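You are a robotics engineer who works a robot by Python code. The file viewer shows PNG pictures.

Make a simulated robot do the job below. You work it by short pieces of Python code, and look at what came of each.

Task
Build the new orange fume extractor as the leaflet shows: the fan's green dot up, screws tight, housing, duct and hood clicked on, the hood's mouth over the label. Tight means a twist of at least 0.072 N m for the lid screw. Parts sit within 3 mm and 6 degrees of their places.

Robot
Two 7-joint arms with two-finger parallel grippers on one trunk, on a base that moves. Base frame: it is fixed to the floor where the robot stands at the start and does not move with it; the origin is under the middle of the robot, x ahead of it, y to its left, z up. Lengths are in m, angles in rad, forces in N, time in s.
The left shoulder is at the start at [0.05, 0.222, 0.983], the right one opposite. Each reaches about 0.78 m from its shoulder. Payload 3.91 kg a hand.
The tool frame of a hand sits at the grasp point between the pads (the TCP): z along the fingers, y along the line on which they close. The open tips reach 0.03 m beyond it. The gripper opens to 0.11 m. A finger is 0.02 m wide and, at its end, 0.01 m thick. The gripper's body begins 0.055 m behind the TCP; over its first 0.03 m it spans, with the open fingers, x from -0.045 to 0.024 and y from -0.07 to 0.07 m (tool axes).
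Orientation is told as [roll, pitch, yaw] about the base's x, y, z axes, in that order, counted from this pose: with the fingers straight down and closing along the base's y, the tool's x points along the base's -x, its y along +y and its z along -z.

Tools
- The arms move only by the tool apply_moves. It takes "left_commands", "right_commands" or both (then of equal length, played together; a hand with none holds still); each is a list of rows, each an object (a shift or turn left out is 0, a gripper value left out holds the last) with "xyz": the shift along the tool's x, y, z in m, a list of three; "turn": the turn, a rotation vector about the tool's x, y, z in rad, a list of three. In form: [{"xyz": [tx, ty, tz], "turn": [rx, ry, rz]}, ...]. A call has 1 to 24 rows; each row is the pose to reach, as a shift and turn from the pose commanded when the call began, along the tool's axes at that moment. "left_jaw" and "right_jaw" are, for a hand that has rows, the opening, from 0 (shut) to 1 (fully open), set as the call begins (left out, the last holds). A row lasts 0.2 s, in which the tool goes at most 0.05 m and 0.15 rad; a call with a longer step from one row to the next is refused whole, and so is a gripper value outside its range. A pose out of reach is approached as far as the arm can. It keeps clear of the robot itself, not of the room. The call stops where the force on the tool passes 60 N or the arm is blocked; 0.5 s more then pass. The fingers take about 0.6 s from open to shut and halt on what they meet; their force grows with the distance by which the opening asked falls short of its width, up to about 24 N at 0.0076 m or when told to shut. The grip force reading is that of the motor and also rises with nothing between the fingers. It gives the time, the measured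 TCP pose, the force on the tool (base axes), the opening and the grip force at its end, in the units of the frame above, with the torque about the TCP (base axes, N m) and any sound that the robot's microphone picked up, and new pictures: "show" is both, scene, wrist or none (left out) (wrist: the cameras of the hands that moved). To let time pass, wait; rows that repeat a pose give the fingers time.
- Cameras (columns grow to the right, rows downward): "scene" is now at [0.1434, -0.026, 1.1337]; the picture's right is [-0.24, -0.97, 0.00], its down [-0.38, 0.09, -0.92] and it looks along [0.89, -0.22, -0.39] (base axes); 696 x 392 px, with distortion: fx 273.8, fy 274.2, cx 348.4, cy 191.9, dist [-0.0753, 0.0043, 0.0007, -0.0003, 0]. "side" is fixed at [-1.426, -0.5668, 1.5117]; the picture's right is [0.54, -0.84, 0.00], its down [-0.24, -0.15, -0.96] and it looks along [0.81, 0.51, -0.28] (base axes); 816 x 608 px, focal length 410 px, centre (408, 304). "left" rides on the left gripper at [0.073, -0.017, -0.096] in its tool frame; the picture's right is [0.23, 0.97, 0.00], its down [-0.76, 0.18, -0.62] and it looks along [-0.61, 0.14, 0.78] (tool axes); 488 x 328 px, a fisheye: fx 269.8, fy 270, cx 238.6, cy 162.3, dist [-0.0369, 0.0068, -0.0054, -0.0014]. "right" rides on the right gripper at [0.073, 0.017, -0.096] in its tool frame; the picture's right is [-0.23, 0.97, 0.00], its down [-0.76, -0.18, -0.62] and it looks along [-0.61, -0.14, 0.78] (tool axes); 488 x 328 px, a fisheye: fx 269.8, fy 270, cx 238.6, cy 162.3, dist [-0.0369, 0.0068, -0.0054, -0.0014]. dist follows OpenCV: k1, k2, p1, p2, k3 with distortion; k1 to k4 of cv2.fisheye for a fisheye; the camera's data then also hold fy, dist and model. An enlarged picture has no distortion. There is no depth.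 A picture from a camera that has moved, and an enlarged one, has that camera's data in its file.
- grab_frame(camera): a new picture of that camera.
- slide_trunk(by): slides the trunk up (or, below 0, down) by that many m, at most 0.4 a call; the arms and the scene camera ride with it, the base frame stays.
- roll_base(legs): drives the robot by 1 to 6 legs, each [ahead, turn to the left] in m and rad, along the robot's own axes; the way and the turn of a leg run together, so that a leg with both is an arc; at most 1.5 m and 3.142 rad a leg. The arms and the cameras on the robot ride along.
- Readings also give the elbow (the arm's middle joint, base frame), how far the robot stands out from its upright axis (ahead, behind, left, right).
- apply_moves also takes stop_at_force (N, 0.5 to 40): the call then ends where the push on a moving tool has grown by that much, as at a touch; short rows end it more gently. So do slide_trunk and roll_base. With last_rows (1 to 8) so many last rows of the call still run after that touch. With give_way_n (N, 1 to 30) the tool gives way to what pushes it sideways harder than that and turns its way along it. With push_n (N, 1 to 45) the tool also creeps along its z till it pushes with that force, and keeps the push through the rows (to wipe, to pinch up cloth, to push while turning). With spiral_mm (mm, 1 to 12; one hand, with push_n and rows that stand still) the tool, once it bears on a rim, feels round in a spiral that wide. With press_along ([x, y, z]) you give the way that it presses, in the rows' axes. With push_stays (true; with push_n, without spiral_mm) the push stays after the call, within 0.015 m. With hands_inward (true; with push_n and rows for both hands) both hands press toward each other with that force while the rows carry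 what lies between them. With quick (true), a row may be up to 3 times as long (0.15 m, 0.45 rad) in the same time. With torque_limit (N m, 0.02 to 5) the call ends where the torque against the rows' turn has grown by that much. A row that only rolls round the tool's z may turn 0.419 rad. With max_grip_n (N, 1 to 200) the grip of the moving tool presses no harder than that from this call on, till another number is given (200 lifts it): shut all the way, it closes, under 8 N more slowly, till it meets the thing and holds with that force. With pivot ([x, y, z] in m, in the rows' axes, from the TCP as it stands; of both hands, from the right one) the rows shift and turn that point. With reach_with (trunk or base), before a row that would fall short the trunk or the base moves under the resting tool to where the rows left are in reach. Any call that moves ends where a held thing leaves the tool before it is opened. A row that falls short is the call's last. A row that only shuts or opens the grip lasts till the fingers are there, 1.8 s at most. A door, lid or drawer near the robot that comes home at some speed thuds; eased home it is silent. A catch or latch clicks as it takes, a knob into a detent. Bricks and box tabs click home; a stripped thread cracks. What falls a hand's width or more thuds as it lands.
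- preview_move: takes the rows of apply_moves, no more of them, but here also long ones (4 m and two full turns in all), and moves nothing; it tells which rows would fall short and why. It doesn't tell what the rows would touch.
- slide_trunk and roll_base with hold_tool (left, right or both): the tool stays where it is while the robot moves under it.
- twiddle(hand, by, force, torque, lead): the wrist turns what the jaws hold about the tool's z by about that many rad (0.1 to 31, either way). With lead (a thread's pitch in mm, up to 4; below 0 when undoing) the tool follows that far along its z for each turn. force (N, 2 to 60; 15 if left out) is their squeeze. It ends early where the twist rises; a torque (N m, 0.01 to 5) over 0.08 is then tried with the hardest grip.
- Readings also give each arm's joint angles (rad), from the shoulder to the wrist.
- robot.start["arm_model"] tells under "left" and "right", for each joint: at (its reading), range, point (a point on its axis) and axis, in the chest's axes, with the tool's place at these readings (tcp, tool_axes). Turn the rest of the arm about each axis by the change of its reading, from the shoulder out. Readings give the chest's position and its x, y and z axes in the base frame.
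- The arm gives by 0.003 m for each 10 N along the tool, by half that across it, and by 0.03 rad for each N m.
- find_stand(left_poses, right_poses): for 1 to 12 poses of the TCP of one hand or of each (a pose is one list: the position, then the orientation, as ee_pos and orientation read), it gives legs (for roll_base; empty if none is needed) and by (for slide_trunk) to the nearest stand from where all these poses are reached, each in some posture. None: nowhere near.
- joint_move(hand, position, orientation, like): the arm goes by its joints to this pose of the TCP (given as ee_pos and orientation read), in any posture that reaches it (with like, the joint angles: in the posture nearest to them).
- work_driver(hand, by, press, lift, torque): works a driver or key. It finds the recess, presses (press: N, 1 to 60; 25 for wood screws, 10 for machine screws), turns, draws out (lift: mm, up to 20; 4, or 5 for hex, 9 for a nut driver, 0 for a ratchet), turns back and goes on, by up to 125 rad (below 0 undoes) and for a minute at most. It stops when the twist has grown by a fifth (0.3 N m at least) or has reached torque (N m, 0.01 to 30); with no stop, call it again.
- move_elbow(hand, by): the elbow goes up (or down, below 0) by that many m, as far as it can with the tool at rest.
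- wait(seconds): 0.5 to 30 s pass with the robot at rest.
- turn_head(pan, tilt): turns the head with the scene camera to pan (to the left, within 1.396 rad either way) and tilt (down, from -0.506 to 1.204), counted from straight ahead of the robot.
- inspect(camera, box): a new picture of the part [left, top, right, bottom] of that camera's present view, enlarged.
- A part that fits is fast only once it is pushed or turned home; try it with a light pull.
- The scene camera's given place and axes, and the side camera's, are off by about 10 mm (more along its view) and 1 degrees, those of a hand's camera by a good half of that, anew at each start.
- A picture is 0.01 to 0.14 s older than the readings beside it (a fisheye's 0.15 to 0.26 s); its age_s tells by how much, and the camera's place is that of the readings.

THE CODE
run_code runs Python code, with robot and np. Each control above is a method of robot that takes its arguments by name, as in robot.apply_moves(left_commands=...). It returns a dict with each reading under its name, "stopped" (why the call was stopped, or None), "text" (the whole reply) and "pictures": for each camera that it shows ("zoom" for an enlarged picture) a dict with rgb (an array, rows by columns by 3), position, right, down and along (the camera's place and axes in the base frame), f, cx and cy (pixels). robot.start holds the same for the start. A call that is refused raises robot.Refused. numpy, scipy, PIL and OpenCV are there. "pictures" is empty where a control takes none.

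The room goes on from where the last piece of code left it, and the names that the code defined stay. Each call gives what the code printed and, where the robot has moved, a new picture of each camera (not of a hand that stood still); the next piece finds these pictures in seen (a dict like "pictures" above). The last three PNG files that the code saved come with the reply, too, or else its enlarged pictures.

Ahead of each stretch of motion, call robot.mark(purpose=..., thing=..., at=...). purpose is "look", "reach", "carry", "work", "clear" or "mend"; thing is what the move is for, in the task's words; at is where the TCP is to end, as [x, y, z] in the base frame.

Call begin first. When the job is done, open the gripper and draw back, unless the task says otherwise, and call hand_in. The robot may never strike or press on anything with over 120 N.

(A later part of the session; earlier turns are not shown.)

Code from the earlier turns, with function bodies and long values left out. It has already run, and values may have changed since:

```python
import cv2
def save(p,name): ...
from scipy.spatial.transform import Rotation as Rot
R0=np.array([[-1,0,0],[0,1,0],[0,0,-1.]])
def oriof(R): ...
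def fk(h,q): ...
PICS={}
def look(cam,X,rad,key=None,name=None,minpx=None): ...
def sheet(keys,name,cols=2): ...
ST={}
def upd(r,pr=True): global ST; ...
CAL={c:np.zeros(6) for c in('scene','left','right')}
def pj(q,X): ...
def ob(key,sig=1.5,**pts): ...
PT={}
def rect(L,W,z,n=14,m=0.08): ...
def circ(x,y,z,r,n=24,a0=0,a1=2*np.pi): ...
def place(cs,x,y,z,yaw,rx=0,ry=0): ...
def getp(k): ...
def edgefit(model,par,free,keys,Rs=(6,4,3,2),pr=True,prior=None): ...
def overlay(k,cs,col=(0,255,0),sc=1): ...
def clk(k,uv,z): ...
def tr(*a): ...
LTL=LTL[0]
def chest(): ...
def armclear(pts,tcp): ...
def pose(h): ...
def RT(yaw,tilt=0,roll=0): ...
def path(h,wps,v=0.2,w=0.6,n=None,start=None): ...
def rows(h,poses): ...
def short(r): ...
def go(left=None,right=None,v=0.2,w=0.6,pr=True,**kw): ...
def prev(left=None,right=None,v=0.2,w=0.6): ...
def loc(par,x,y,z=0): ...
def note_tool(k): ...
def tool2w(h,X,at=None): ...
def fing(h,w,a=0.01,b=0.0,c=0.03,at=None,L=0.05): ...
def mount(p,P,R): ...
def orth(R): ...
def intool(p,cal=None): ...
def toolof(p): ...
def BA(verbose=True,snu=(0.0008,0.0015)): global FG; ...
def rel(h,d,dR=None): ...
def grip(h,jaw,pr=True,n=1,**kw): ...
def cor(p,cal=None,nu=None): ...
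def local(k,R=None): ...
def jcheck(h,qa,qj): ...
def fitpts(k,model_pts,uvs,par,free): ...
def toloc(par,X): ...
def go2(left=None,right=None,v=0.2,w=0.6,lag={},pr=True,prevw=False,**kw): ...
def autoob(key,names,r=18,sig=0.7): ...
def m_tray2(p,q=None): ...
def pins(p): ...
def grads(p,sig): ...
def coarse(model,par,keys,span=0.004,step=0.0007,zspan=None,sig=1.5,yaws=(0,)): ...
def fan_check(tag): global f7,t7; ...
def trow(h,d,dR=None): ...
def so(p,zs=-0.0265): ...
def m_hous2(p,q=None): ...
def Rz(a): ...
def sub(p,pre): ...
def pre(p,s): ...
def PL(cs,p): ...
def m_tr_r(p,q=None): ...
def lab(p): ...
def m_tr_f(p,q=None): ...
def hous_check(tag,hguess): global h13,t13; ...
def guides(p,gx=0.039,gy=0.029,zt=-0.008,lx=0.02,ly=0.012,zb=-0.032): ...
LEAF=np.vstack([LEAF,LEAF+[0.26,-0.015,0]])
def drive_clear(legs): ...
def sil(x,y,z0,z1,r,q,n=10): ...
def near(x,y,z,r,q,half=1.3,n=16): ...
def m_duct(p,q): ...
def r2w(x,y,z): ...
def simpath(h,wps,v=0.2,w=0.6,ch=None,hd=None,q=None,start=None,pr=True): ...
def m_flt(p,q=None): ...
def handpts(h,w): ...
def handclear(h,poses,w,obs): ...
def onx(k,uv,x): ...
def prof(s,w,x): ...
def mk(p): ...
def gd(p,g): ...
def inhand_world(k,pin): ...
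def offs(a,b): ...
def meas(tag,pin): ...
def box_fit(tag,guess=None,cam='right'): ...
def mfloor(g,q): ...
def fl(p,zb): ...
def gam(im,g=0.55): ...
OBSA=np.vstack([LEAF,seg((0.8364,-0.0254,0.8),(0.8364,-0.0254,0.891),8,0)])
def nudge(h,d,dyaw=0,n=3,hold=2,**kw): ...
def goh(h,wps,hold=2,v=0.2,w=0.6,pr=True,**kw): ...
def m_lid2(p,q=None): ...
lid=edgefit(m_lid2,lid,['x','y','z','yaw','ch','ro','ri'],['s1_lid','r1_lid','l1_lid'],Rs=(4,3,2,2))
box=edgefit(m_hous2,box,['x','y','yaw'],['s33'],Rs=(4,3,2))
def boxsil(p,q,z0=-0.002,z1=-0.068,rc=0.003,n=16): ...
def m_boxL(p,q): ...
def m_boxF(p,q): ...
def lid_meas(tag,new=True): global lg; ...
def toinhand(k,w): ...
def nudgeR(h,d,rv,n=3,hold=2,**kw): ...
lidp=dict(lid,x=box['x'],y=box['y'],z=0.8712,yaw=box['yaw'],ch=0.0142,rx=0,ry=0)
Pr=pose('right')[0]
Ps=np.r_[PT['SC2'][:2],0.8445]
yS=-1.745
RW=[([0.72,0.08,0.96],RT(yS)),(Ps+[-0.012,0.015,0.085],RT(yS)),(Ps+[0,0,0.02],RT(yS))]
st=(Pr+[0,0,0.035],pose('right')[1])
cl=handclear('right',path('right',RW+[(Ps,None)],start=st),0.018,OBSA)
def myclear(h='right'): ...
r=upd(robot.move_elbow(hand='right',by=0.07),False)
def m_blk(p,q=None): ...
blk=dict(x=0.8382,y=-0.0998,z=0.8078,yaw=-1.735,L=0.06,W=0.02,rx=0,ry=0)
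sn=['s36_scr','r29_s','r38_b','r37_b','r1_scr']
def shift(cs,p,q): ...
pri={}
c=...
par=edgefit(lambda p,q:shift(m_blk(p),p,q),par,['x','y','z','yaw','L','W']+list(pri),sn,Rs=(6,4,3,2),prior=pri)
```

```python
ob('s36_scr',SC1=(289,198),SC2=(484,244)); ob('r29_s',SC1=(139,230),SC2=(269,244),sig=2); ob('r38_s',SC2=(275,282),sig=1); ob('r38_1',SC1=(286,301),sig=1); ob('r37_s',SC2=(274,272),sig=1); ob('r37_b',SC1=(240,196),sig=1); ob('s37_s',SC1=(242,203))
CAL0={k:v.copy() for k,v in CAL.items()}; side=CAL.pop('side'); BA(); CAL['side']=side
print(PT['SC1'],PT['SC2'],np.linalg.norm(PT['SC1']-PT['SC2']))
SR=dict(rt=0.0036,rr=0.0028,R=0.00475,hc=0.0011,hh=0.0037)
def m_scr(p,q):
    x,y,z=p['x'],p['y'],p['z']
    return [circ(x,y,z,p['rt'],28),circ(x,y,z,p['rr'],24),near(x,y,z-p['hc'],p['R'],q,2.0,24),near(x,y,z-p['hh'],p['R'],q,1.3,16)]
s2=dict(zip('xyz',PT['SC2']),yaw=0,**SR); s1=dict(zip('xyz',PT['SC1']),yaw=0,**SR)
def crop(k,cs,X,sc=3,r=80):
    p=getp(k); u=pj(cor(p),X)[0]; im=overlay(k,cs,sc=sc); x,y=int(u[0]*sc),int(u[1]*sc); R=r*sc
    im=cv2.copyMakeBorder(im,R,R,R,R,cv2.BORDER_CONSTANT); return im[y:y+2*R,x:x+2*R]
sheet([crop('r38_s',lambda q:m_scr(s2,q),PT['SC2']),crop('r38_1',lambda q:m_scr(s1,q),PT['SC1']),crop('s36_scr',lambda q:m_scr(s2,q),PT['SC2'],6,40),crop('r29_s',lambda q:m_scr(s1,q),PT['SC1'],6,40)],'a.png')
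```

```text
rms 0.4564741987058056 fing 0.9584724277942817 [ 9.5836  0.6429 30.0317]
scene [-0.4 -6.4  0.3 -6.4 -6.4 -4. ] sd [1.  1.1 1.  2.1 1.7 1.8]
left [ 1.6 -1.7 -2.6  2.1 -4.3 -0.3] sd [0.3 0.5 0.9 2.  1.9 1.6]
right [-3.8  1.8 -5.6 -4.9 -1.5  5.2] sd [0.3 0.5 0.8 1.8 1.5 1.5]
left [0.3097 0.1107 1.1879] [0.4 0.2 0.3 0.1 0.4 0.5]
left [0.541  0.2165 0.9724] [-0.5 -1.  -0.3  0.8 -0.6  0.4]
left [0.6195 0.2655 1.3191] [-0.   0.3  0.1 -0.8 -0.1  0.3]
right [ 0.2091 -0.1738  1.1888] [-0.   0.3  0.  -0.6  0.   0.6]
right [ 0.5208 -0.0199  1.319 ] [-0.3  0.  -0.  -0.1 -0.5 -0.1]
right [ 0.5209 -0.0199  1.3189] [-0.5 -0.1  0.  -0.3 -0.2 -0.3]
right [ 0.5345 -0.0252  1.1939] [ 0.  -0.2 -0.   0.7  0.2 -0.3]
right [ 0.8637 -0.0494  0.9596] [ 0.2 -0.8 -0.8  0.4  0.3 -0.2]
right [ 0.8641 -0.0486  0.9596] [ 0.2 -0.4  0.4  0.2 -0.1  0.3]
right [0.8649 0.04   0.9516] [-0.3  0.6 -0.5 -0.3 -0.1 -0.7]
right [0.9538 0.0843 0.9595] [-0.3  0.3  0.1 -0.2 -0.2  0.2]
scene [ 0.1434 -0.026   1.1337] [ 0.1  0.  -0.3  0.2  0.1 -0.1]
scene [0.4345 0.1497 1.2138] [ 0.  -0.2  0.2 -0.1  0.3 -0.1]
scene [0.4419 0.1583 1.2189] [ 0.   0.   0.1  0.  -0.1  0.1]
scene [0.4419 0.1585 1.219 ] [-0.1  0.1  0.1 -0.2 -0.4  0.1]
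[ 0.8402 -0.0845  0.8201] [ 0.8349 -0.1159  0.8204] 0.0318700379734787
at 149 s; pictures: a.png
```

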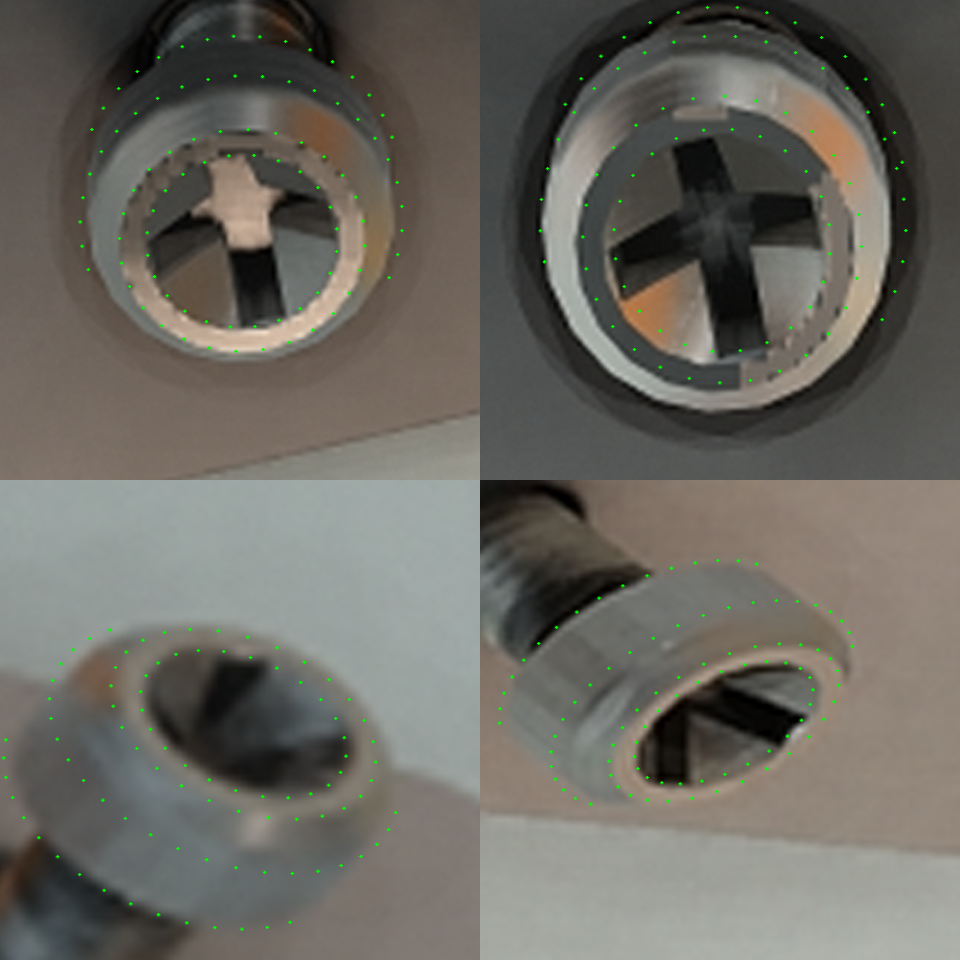

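```python
s2=edgefit(m_scr,dict(s2,R=0.0045),['x','y','rt','rr','R','hc','hh'],['r38_s'],Rs=(3,2,2))
s1=edgefit(m_scr,dict(s1,R=0.0045),['x','y','z','rt','rr','R','hc','hh'],['r38_1','r29_s','s36_scr'],Rs=(3,2,2))
SR.update({k:s2[k] for k in SR})
Pt,Rt=toolof('r38_s'); print(Pt,oriof(Rt))
d=np.array([s2['x'],s2['y'],s2['z']+0.024])-Pt; print(d)
nudge('right',[d[0],d[1],d[2]+0.006],n=4)
def scr_meas(tag,s,zfree=False):
    look('right',[s['x'],s['y'],s['z']-0.003],0.013,tag)
    Pt,Rt=toolof(tag); s=coarse(m_scr,s,[tag],span=0.003,step=0.0002,zspan=0.00001,sig=0.8); s=edgefit(m_scr,s,['x','y']+(['z'] if zfree else []),[tag],Rs=(3,2,2),pr=False)
    o=np.array([s['x'],s['y'],s['z']])-Pt; print(tag,'head - TCP (world)',(1000*o).round(2),'in tool',(1000*Rt.T@o).round(2),'tool',Pt,oriof(Rt)); return s,o,Rt
s39,o,Rt=scr_meas('r39_s',s2); s39b,ob_,_=scr_meas('r39_s',s39,True)
sheet([overlay('r39_s',lambda q:m_scr(s39,q),sc=2)],'a.png',1)
```

```text
{'x': 0.8348, 'y': -0.116, 'z': 0.8204, 'yaw': 0.0, 'rt': 0.0036, 'rr': 0.0029, 'R': 0.0045, 'hc': 0.0011, 'hh': 0.004} n 89 med 0.28
{'x': 0.84, 'y': -0.0845, 'z': 0.8205, 'yaw': 0.0, 'rt': 0.0036, 'rr': 0.0027, 'R': 0.0045, 'hc': 0.0011, 'hh': 0.004} n 244 med 0.46
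[ 0.834  -0.1171  0.8643] [-0.0037 -0.0013 -1.7532]
[ 0.0008  0.0012 -0.0199]
r39_s head - TCP (world) [  0.15  -0.01 -31.58] in tool [ 0.12  0.27 31.58] tool [ 0.8357 -0.1162  0.852 ] [-0.0036 -0.0033 -1.7527]
r39_s head - TCP (world) [  0.34   0.45 -30.67] in tool [ 0.61  0.36 30.67] tool [ 0.8357 -0.1162  0.852 ] [-0.0036 -0.0033 -1.7527]
at 151 s; pictures: scene, right, side, a.png
```

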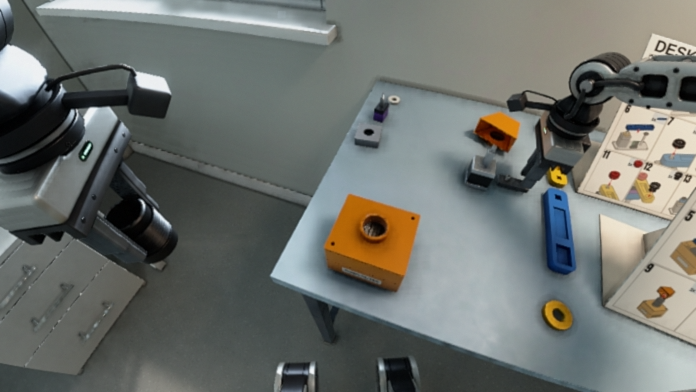

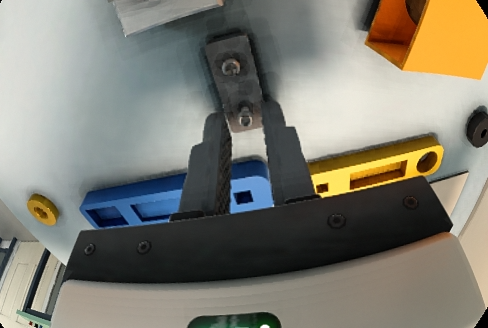

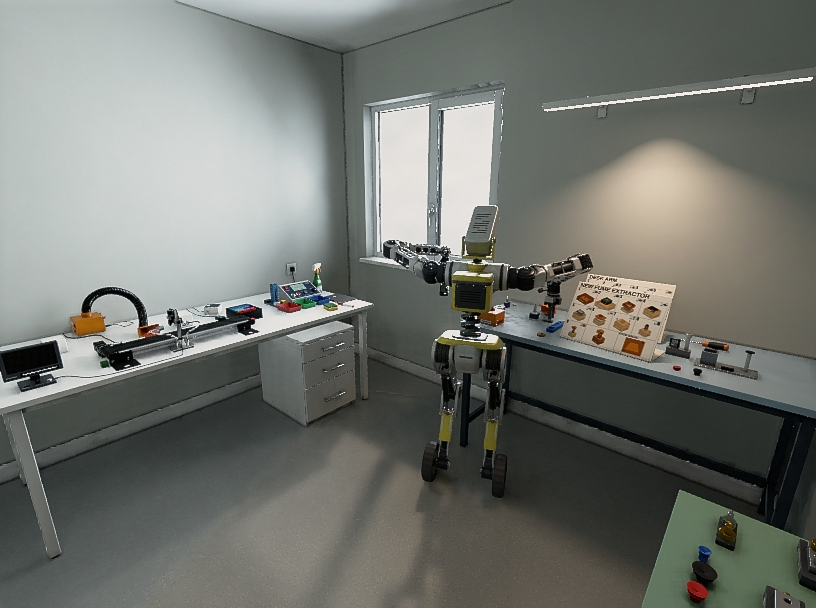

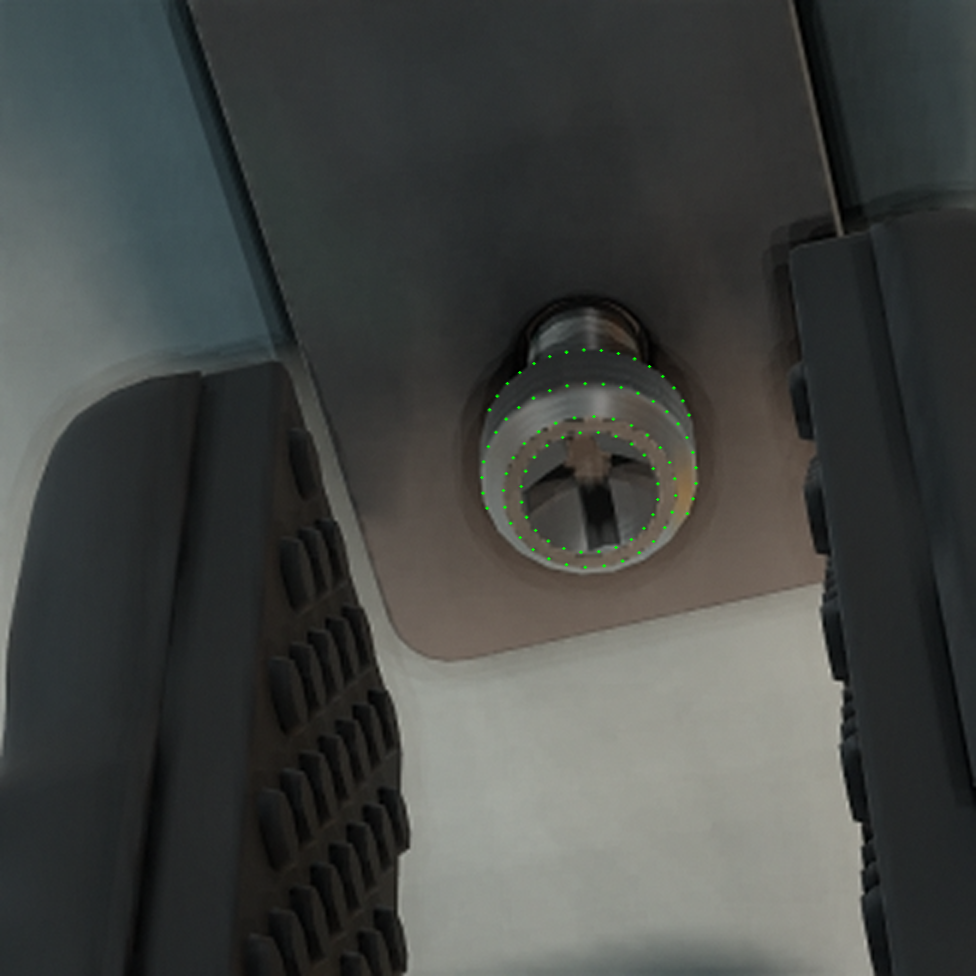

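```python
nudge('right',[0.0002,0.0002,-0.007],n=2,hold=0)
grip('right',0.0)
if 0.006<ST['right_grip_width']<0.0105:
    H2=loc(lidp,0.048,0.04); robot.mark(purpose='carry',thing='first screw',at=(H2+[0,0,0.035]).tolist())
    goh('right',[rel('right',[0,0,0.014]),rel('right',[-0.002,0.002,0.035])],v=0.04,hold=1)
    look('right',tool2w('right',[0,0,0.033]),0.016,'r40_s'); look('scene',tool2w('right',[0,0,0.035]),0.03,'s40_s'); look('side',tool2w('right',[0,0,0.035]),0.07,'d40')
    sheet(['r40_s','s40_s'],'a.png'); save(PICS['d40'],'b.png')
```

```text
t 152.1 stopped: None
  > right joints allow a turn about the tool's z of: [3.665, -2.269]
  > stops so far: 2
  left [0.5369, 0.4017, 1.0027] [0.004, -0.003, 1.935] F [-0.3, 0.6, 0.1] T [-0.02, -0.01, 0.01] w 0.0461 g 23.9 
     q [2.213, 1.114, -1.915, 2.454, -1.206, 1.518, -0.162] el [0.3758, 0.6422, 1.2029]
  right [0.8358, -0.1154, 0.8431] [-0.004, -0.005, -1.754] F [-0.7, 0.0, -0.2] T [0.03, 0.04, -0.01] w 0.0083 g 24.3 
     q [1.927, 1.037, -2.346, 1.656, -1.414, 1.105, -0.642] el [0.6351, -0.2757, 1.1609]
  chest [0.3207, 0.1344, 1.1183]
t 153.6 stopped: None
  > right joints allow a turn about the tool's z of: [3.665, -2.269]
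  > stops so far: 2
  left [0.5368, 0.4017, 1.0027] [0.004, -0.003, 1.935] F [-0.3, 0.2, -1.1] T [-0.05, -0.02, 0.02] w 0.0461 g 24.0 
     q [2.213, 1.114, -1.915, 2.454, -1.208, 1.518, -0.162] el [0.3781, 0.6427, 1.1996]
  right [0.8324, -0.1124, 0.8792] [-0.004, -0.004, -1.754] F [0.4, -0.3, 0.6] T [0.03, -0.03, -0.02] w 0.0083 g 24.1 
     q [1.927, 1.096, -2.204, 1.698, -1.443, 1.248, -0.625] el [0.6219, -0.2855, 1.16]
  chest [0.3206, 0.1344, 1.1187]
at 154 s; pictures: scene, right, side, a.png, b.png
```

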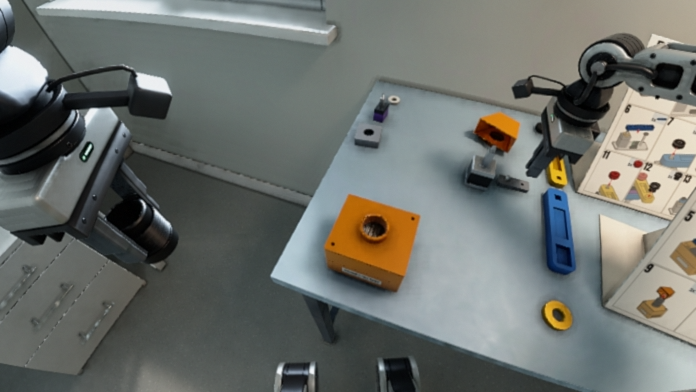

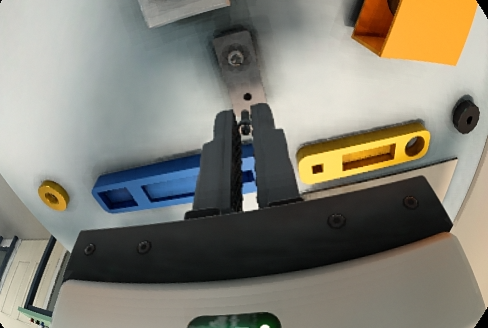

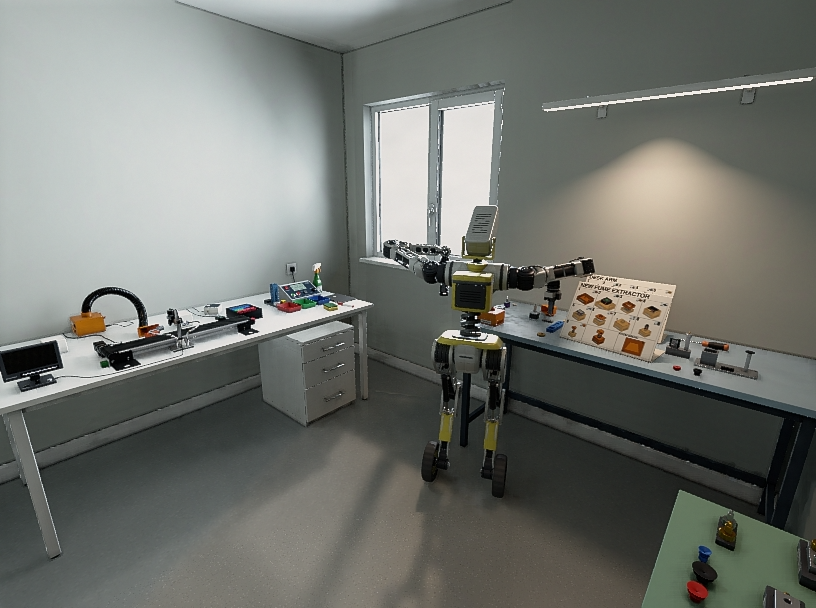

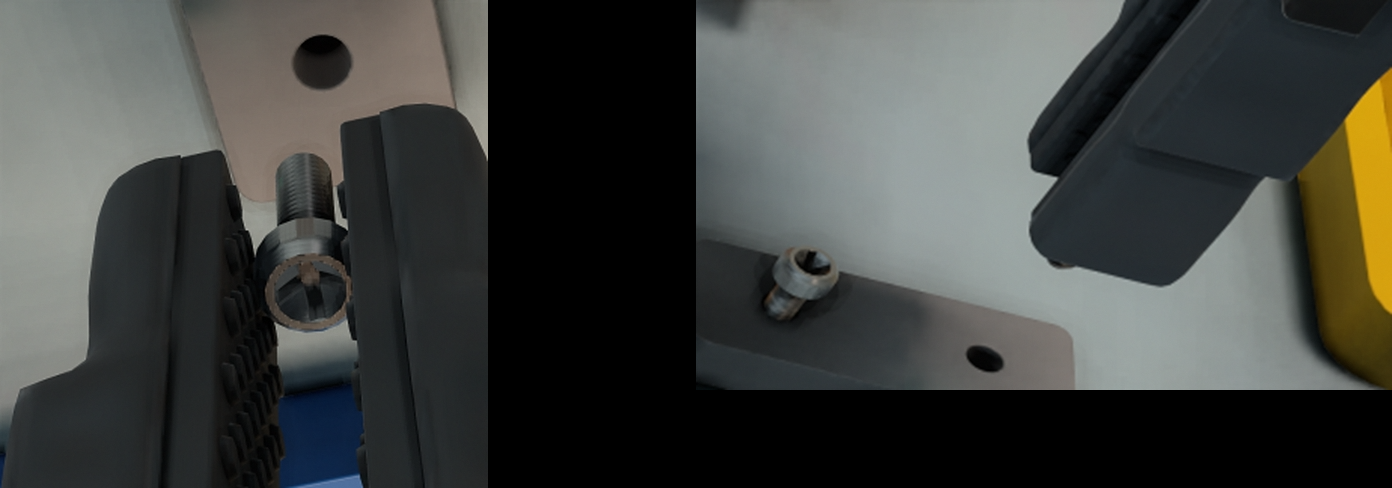

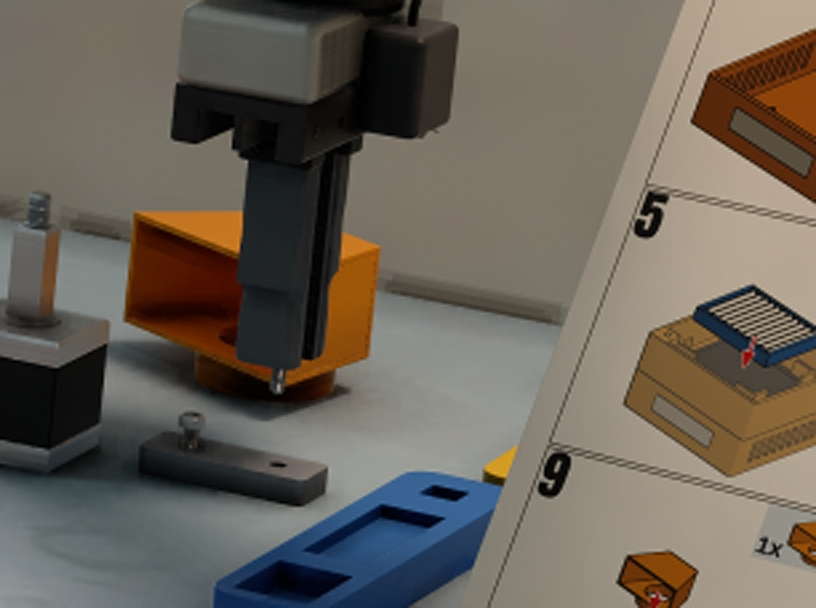

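```python
def m_scrfull(p,q):
    c=Rot.from_euler('xyz',[p['rx'],p['ry'],0]).inv().apply(q['position']-[p['x'],p['y'],p['z']]); qq={'position':c}
    cs=[circ(0,0,0,p['rt'],28),circ(0,0,0,p['rr'],24),near(0,0,-p['hc'],p['R'],qq,1.1,16),near(0,0,-p['hh'],p['R'],qq,1.1,16),near(0,0,-p['hh']-p['Ls'],p['rs'],qq,1.2,16)]+sil(0,0,-p['hh']-0.006,-p['hh']-p['Ls']+0.001,p['rs'],qq,10)
    return place(cs,p['x'],p['y'],p['z'],0,p['rx'],p['ry'])
L=local('r40_s')
X=clk(L,[(309,292)],-0.0235)[0]; print(X)
si=dict(SR,x=X[0],y=X[1],z=X[2],yaw=0,rx=0,ry=0,Ls=0.016,rs=0.00245)
for Ls in np.arange(0.011,0.018,0.001): print(round(Ls,3),pj(L,m_scrfull(dict(si,Ls=Ls),L)[4])[:,1].min().round(1),end='; ')
si['Ls']=0.014
si=edgefit(m_scrfull,si,['x','y','z','rx','Ls','rs'],[L],Rs=(8,5,3,2,2))
si2=edgefit(m_scrfull,si,['x','y','z','rx','ry','Ls','rs'],[L],Rs=(3,2,2))
Pt,Rt=toolof('r40_s'); w=inhand_world('r40_s',si)
tip=Pt+Rt@R0.T@(np.array([si['x'],si['y'],si['z']])+Rot.from_euler('xyz',[si['rx'],si['ry'],0]).apply([0,0,-si['hh']-si['Ls']]))
print(tip,pj(cor(PICS['d40']),[tip,Pt+Rt@[0,0,0.03]]),pj(cor(PICS['s40_s']),tip))
sheet([overlay(L,lambda q:m_scrfull(si,q),sc=2)],'a.png',1)
```

```text
[ 0.0008 -0.0001 -0.0235]
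0.011 174.2; 0.012 168.6; 0.013 163.0; 0.014 157.6; 0.015 152.1; 0.016 146.7; 0.017 141.4; {'rt': 0.0036, 'rr': 0.0029, 'R': 0.0045, 'hc': 0.0011, 'hh': 0.004, 'x': 0.0002, 'y': 0.0001, 'z': -0.0226, 'yaw': 0.0, 'rx': -0.0079, 'ry': 0.0, 'Ls': 0.0148, 'rs': 0.0024} n 110 med 0.25
{'rt': 0.0036, 'rr': 0.0029, 'R': 0.0045, 'hc': 0.0011, 'hh': 0.004, 'x': 0.0002, 'y': 0.0001, 'z': -0.0225, 'yaw': 0.0, 'rx': -0.0091, 'ry': -0.0071, 'Ls': 0.0151, 'rs': 0.0024} n 110 med 0.24
[ 0.8328 -0.1129  0.8377] [[275.7272 383.8191]
 [278.411  352.2575]] [[362.5147 251.6777]]
at 154 s; pictures: a.png
```

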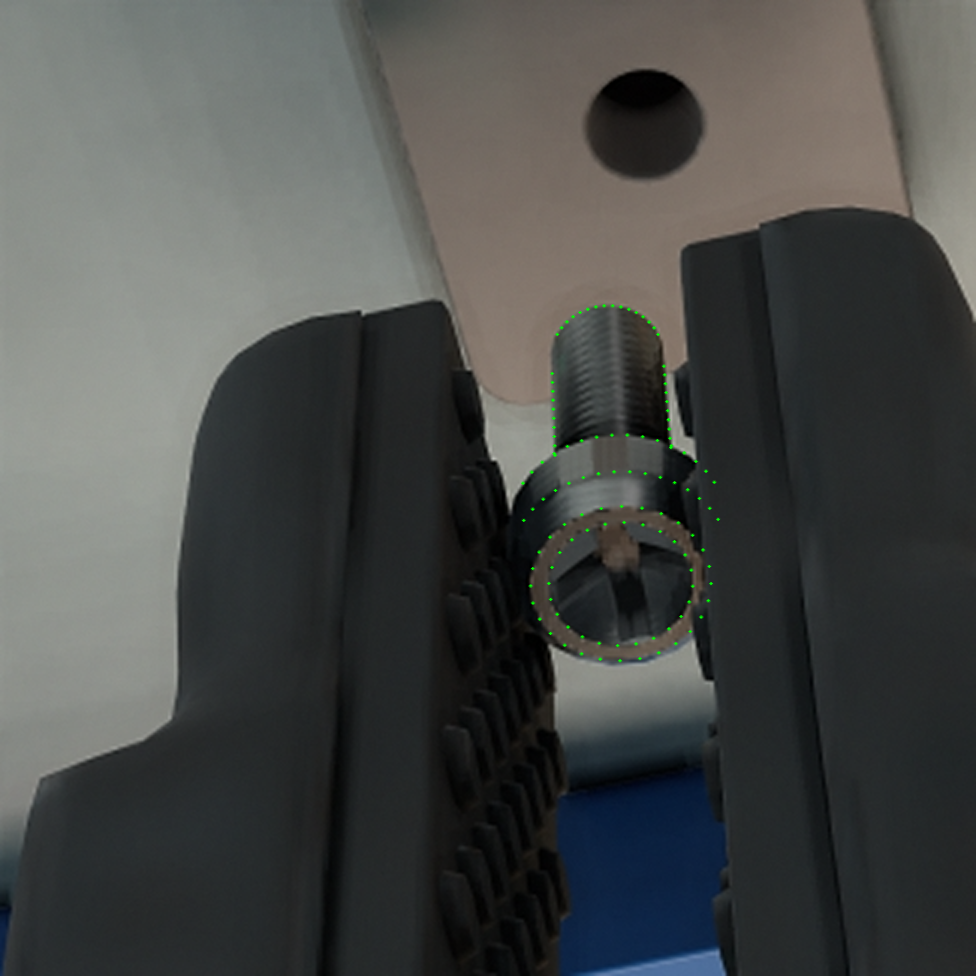

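```python
def tip_tool(si): return R0.T@(np.array([si['x'],si['y'],si['z']])+Rot.from_euler('xyz',[si['rx'],si['ry'],0]).apply([0,0,-si['hh']-si['Ls']]))
def lid_fit(tag,s,cam='right'):
    global lidp
    Hh=loc(lidp,s*0.048,s*0.04)
    look(cam,Hh+[0,0,0.005],0.014,tag+'z'); look(cam,Hh,0.04,tag+'m'); look(cam,loc(lidp,s*0.015,s*0.012),0.075,tag+'w')
    ks=[tag+x for x in 'zmw']
    l=coarse(m_lid2,lidp,ks[1:],span=0.003,step=0.0005,zspan=0.002); l=edgefit(m_lid2,l,['x','y','z','yaw'],ks,Rs=(4,3,2,2),pr=False)
    return l,ks
def hole_meas(tag,s):
    l,ks=lid_fit(tag,s); Hh=loc(l,s*0.048,s*0.0399)
    hp_=edgefit(lambda p,q:[circ(p['x'],p['y'],p['z'],p['r'],40)],dict(x=Hh[0],y=Hh[1],z=Hh[2],r=0.0027),['x','y'],[ks[0]],Rs=(4,3,2),pr=False)
    Pt,Rt=toolof(ks[0]); Lk=local(ks[0]); sj=edgefit(m_scrfull,si,['x','y','rx','ry'],[Lk],Rs=(5,3,2),pr=False)
    tp=Pt+Rt@tip_tool(sj); o=np.array([hp_['x'],hp_['y'],hp_['z']])-tp
    print(tag,'hole - tip',(1000*o).round(2),'(lid fit',(1000*(Hh-tp)).round(2),') in hand',[round(float(sj[k]),4) for k in('x','y','z','rx','ry')],'lid',[round(float(l[k]),4) for k in('x','y','z','yaw')],'ori',oriof(Rt))
    im=overlay(ks[0],[circ(hp_['x'],hp_['y'],hp_['z'],0.0027,40)]); Lk2=dict(Lk,rgb=im)
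    sheet([overlay(Lk2,lambda q:m_scrfull(sj,q),col=(255,0,255)),overlay(ks[2],m_lid2(l))],'a.png')
    return o,l
lidp=coarse(m_lid2,lidp,['s37_l'],zspan=0.0001,span=0.002,step=0.0004); lidp=edgefit(m_lid2,lidp,['x','y','yaw'],['s37_l'],Rs=(4,3,2))
H2=loc(lidp,0.048,0.04); Pm=H2+[0,0,0.0415+0.006]
goh('right',[rel('right',[-0.015,0.015,0.05]),([0.745,0.01,0.965],RT(yS)),(Pm+[0.002,-0.003,0.02],RT(yS)),(Pm,RT(yS))],v=0.18,hold=3)
o,l=hole_meas('r41_',1)
```

```text
{'x': 0.643, 'y': 0.1609, 'z': 0.8711, 'yaw': -1.7389, 'L': 0.1159, 'W': 0.0998, 'hx': 0.048, 'hy': 0.0399, 'hr': 0.0027, 'ch': 0.0142, 'ro': 0.0195, 'ri': 0.0175, 'rx': 0.0, 'ry': 0.0} n 221 med 0.33
t 156.5 stopped: None
  > right joints allow a turn about the tool's z of: [2.967, -3.316]
  > stops so far: 2
  left [0.5369, 0.4017, 1.0027] [0.006, -0.003, 1.935] F [-0.2, -1.0, -0.4] T [-0.01, 0.01, 0.04] w 0.0461 g 24.0 
     q [2.21, 1.114, -1.918, 2.456, -1.213, 1.515, -0.161] el [0.3777, 0.6425, 1.2039]
  right [0.6744, 0.1051, 0.9182] [0.001, 0.001, -1.744] F [-0.1, 0.1, -0.6] T [0.03, 0.0, -0.04] w 0.0083 g 24.2 
     q [1.958, 0.606, -2.03, 2.175, -1.428, 1.206, 0.307] el [0.6902, -0.1668, 1.2087]
  chest [0.3214, 0.1334, 1.1213]
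r41_ hole - tip [ 0.21  1.87 -3.81] (lid fit [ 0.07  1.88 -3.81] ) in hand [0.0002, 0.0001, -0.0226, -0.0055, 0.003] lid [0.6429, 0.1616, 0.8716, -1.7394] ori [-0.002   0.0009 -1.7438]
at 157 s; pictures: scene, right, side, a.png
```

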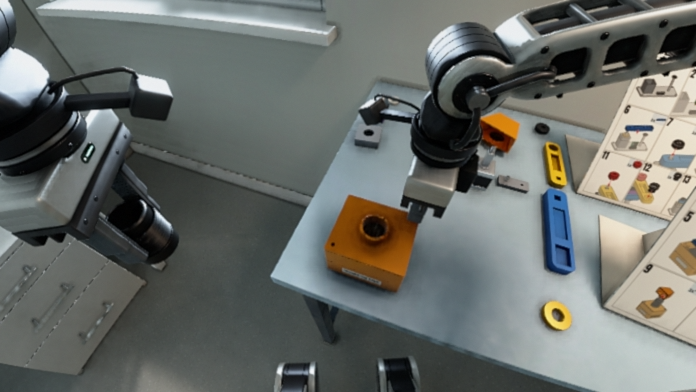

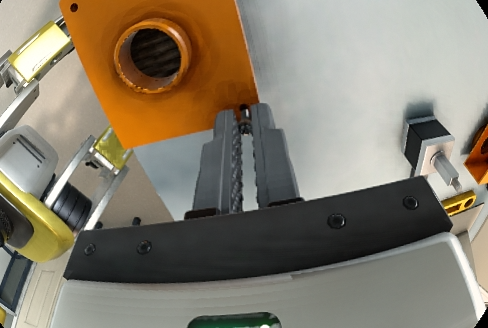

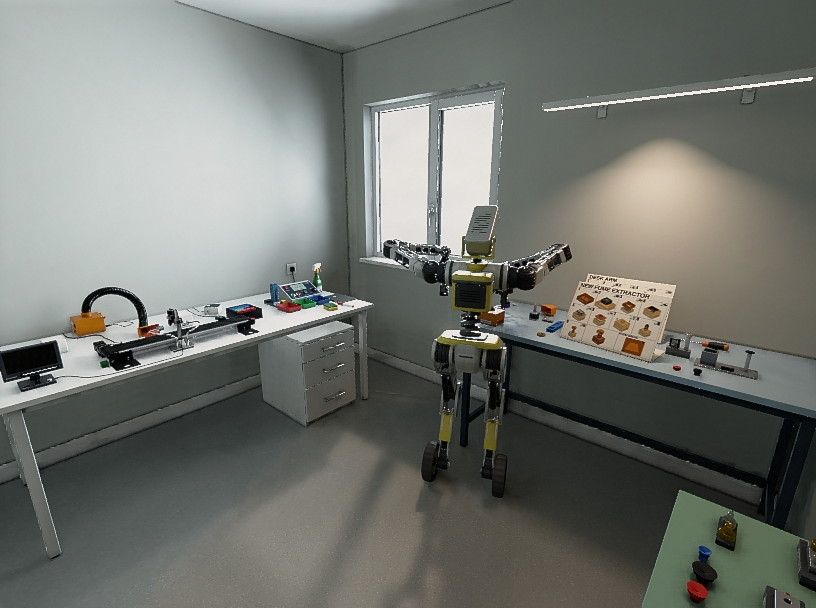

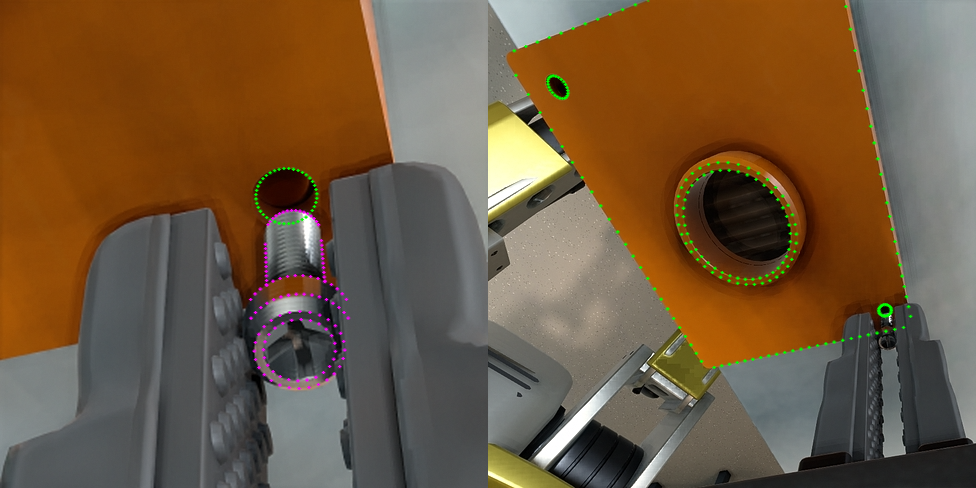

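```python
o0=o; d=np.array([o[0],o[1]*0.8,-0.002]); nudge('right',d,n=3,hold=2)
o,l=hole_meas('r42_',1); print('cmd',1000*d,'done',1000*(o0-o))
```

```text
r42_ hole - tip [-1.03 -0.24 -1.55] (lid fit [-0.97 -0.35 -1.55] ) in hand [0.0002, 0.0001, -0.0226, -0.0068, 0.0038] lid [0.6422, 0.1613, 0.8719, -1.741] ori [-0.      0.002  -1.7443]
cmd [ 0.2139  1.4976 -2.    ] done [ 1.2421  2.1078 -2.2609]
at 158 s; pictures: scene, side, a.png
```

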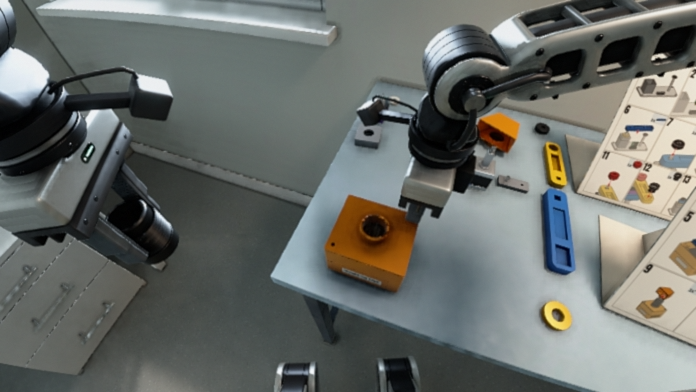

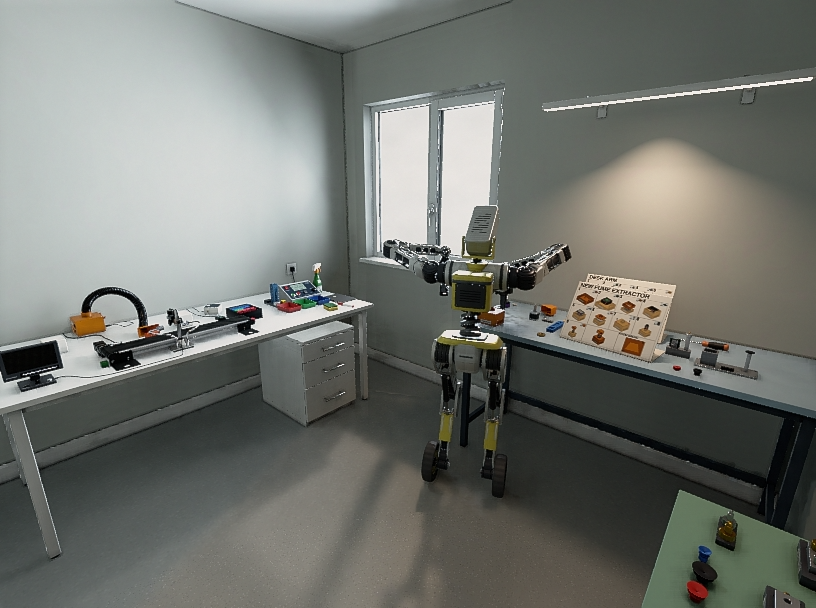

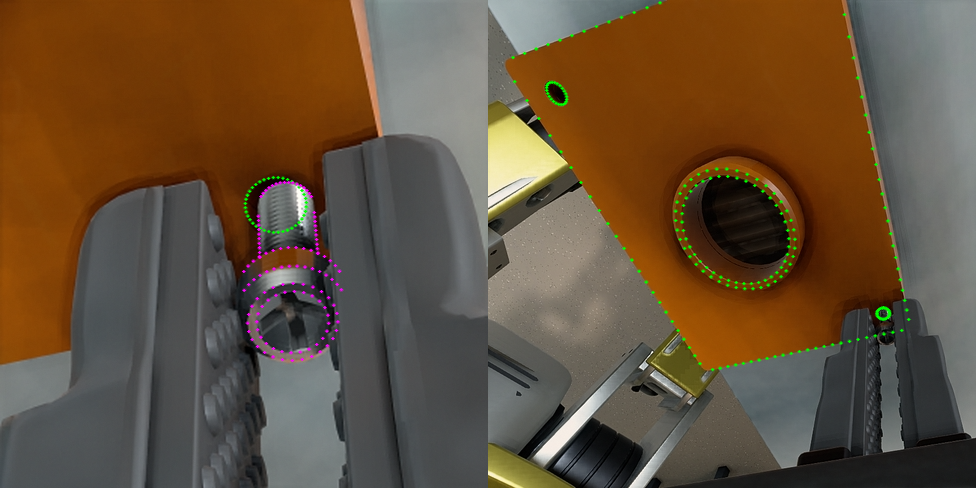

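```python
robot.mark(purpose='work',thing='first screw',at=(H2+[0,0,0.036]).tolist())
d=np.array([-0.0006,-0.0001,0])
r=upd(robot.apply_moves(right_commands=[trow('right',d*a) for a in(0.4,0.7,1,1,1,1,1,1)],push_n=2),False); short(r)
def hole_meas2(tag,s):
    l,ks=lid_fit(tag,s); Hh=loc(l,s*0.048,s*0.0399)
    Pt,Rt=toolof(ks[0]); Lk=local(ks[0])
    mh=lambda p,q:m_scrfull(p,q)[:4]
    sj=coarse(mh,si,[Lk],span=0.002,step=0.0002,zspan=0.0006,sig=0.8); sj=edgefit(mh,sj,['x','y','z'],[Lk],Rs=(3,2,2),pr=False,prior={'z':(si['z'],0.0005)})
    hd_=Pt+Rt@R0.T@[sj['x'],sj['y'],sj['z']]
    print(tag,'hole - head',(1000*(Hh-hd_)).round(2),'hole - fingertip',(1000*(Hh-Pt-0.03*Rt[:,2])).round(2),'in hand',[round(float(sj[k]),4) for k in('x','y','z')],'lid',[round(float(l[k]),4) for k in('x','y','z','yaw')],'ori',oriof(Rt))
    im=overlay(ks[0],[circ(*Hh,0.0027,24)]); Lk2=dict(Lk,rgb=im)
    sheet([overlay(Lk2,lambda q:mh(sj,q),col=(255,0,255)),ks[0],overlay(ks[2],m_lid2(l))],'a.png',3)
    return Hh-hd_,l
o,l=hole_meas2('r43_',1)
```

```text
t 159.5 stopped: None
  > right joints allow a turn about the tool's z of: [2.967, -3.316]
  > stops so far: 2
  left [0.5369, 0.4017, 1.0027] [0.007, 0.0, 1.934] F [0.9, 0.0, -0.5] T [-0.01, 0.01, 0.0] w 0.0461 g 23.8 
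     q [2.21, 1.114, -1.918, 2.456, -1.213, 1.515, -0.161] el [0.3777, 0.6425, 1.2039]
  right [0.673, 0.1088, 0.9093] [-0.001, 0.001, -1.744] F [-0.2, -0.4, -0.3] T [-0.02, 0.0, -0.03] w 0.0083 g 24.0 
     q [1.939, 0.593, -2.039, 2.169, -1.452, 1.194, 0.318] el [0.6922, -0.1616, 1.2031]
  chest [0.3214, 0.1334, 1.1213]
r43_ hole - head [ -0.23  -0.14 -15.53] hole - fingertip [-0.16 -0.42 -8.14] in hand [0.0002, 0.0001, -0.0226] lid [0.6424, 0.1615, 0.8708, -1.7447] ori [-0.001   0.0024 -1.7467]
at 160 s; pictures: scene, right, side, a.png
```

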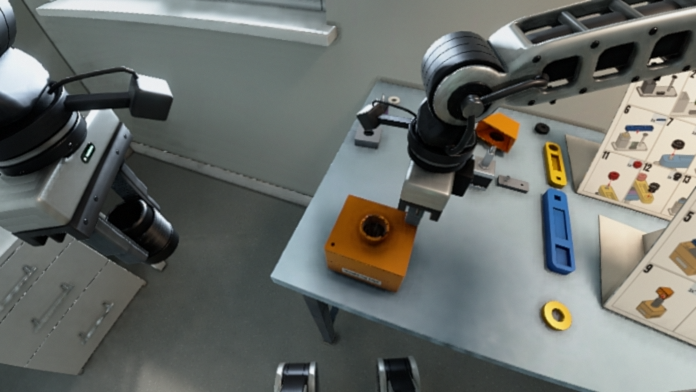

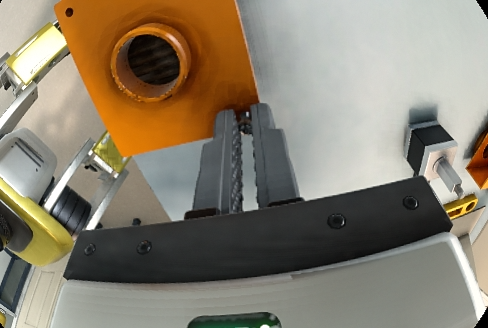

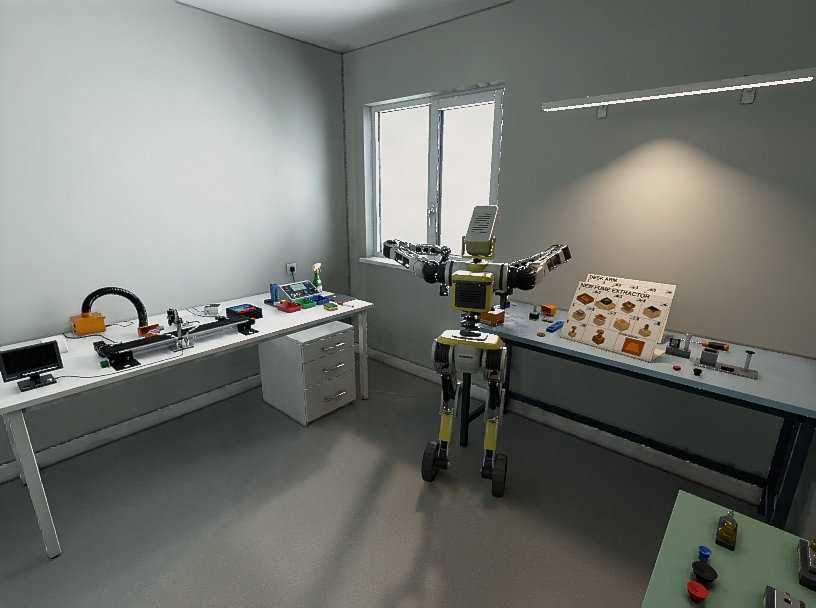

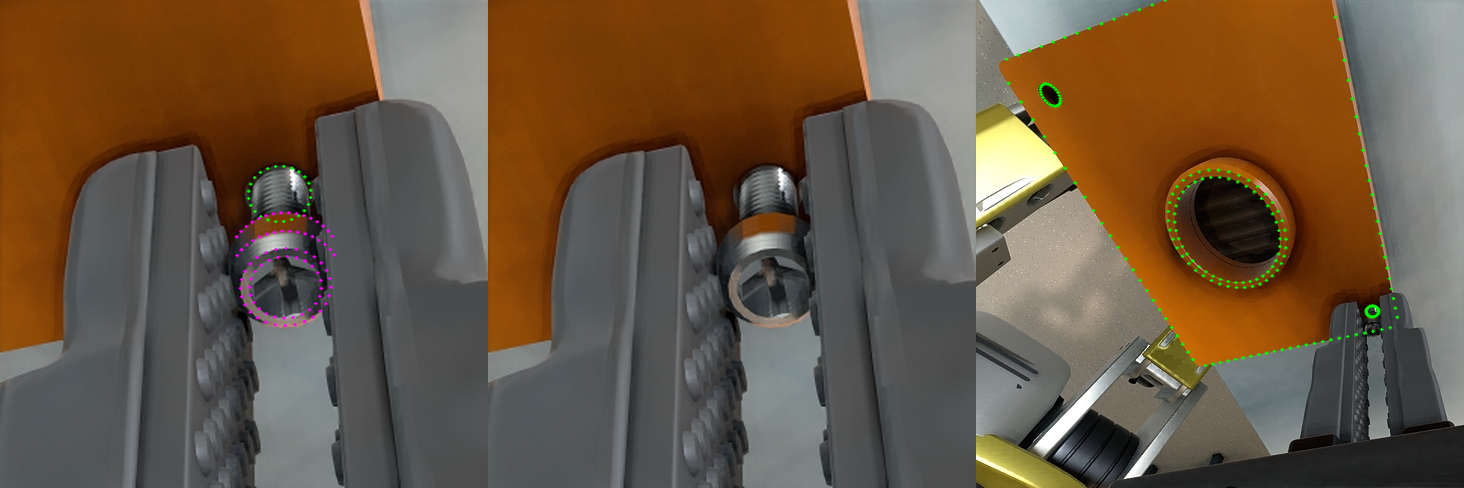

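```python
r=upd(robot.apply_moves(right_commands=[{'xyz':[0,0,0]}]*5,push_n=3),False); short(r)
o,l=hole_meas2('r44_',1)
```

```text
t 160.8 stopped: None
  > right joints allow a turn about the tool's z of: [2.793, -3.316]
  > stops so far: 2
  left [0.5368, 0.4017, 1.0027] [0.007, 0.0, 1.934] F [-0.4, 0.1, 0.2] T [-0.02, -0.01, 0.02] w 0.0461 g 23.5 
     q [2.21, 1.114, -1.918, 2.456, -1.213, 1.515, -0.161] el [0.3777, 0.6425, 1.2039]
  right [0.6732, 0.1074, 0.904] [-0.001, 0.001, -1.744] F [-0.2, 1.3, -0.6] T [0.01, 0.03, -0.01] w 0.0083 g 23.6 
     q [1.927, 0.595, -2.046, 2.169, -1.466, 1.185, 0.321] el [0.6943, -0.162, 1.1982]
  chest [0.3214, 0.1334, 1.1213]
r44_ hole - head [-0.36  0.62 -9.78] hole - fingertip [-0.31  0.32 -2.44] in hand [0.0003, 0.0001, -0.0227] lid [0.6424, 0.162, 0.8722, -1.7433] ori [-0.0018  0.0038 -1.7446]
at 161 s; pictures: scene, right, side, a.png
```

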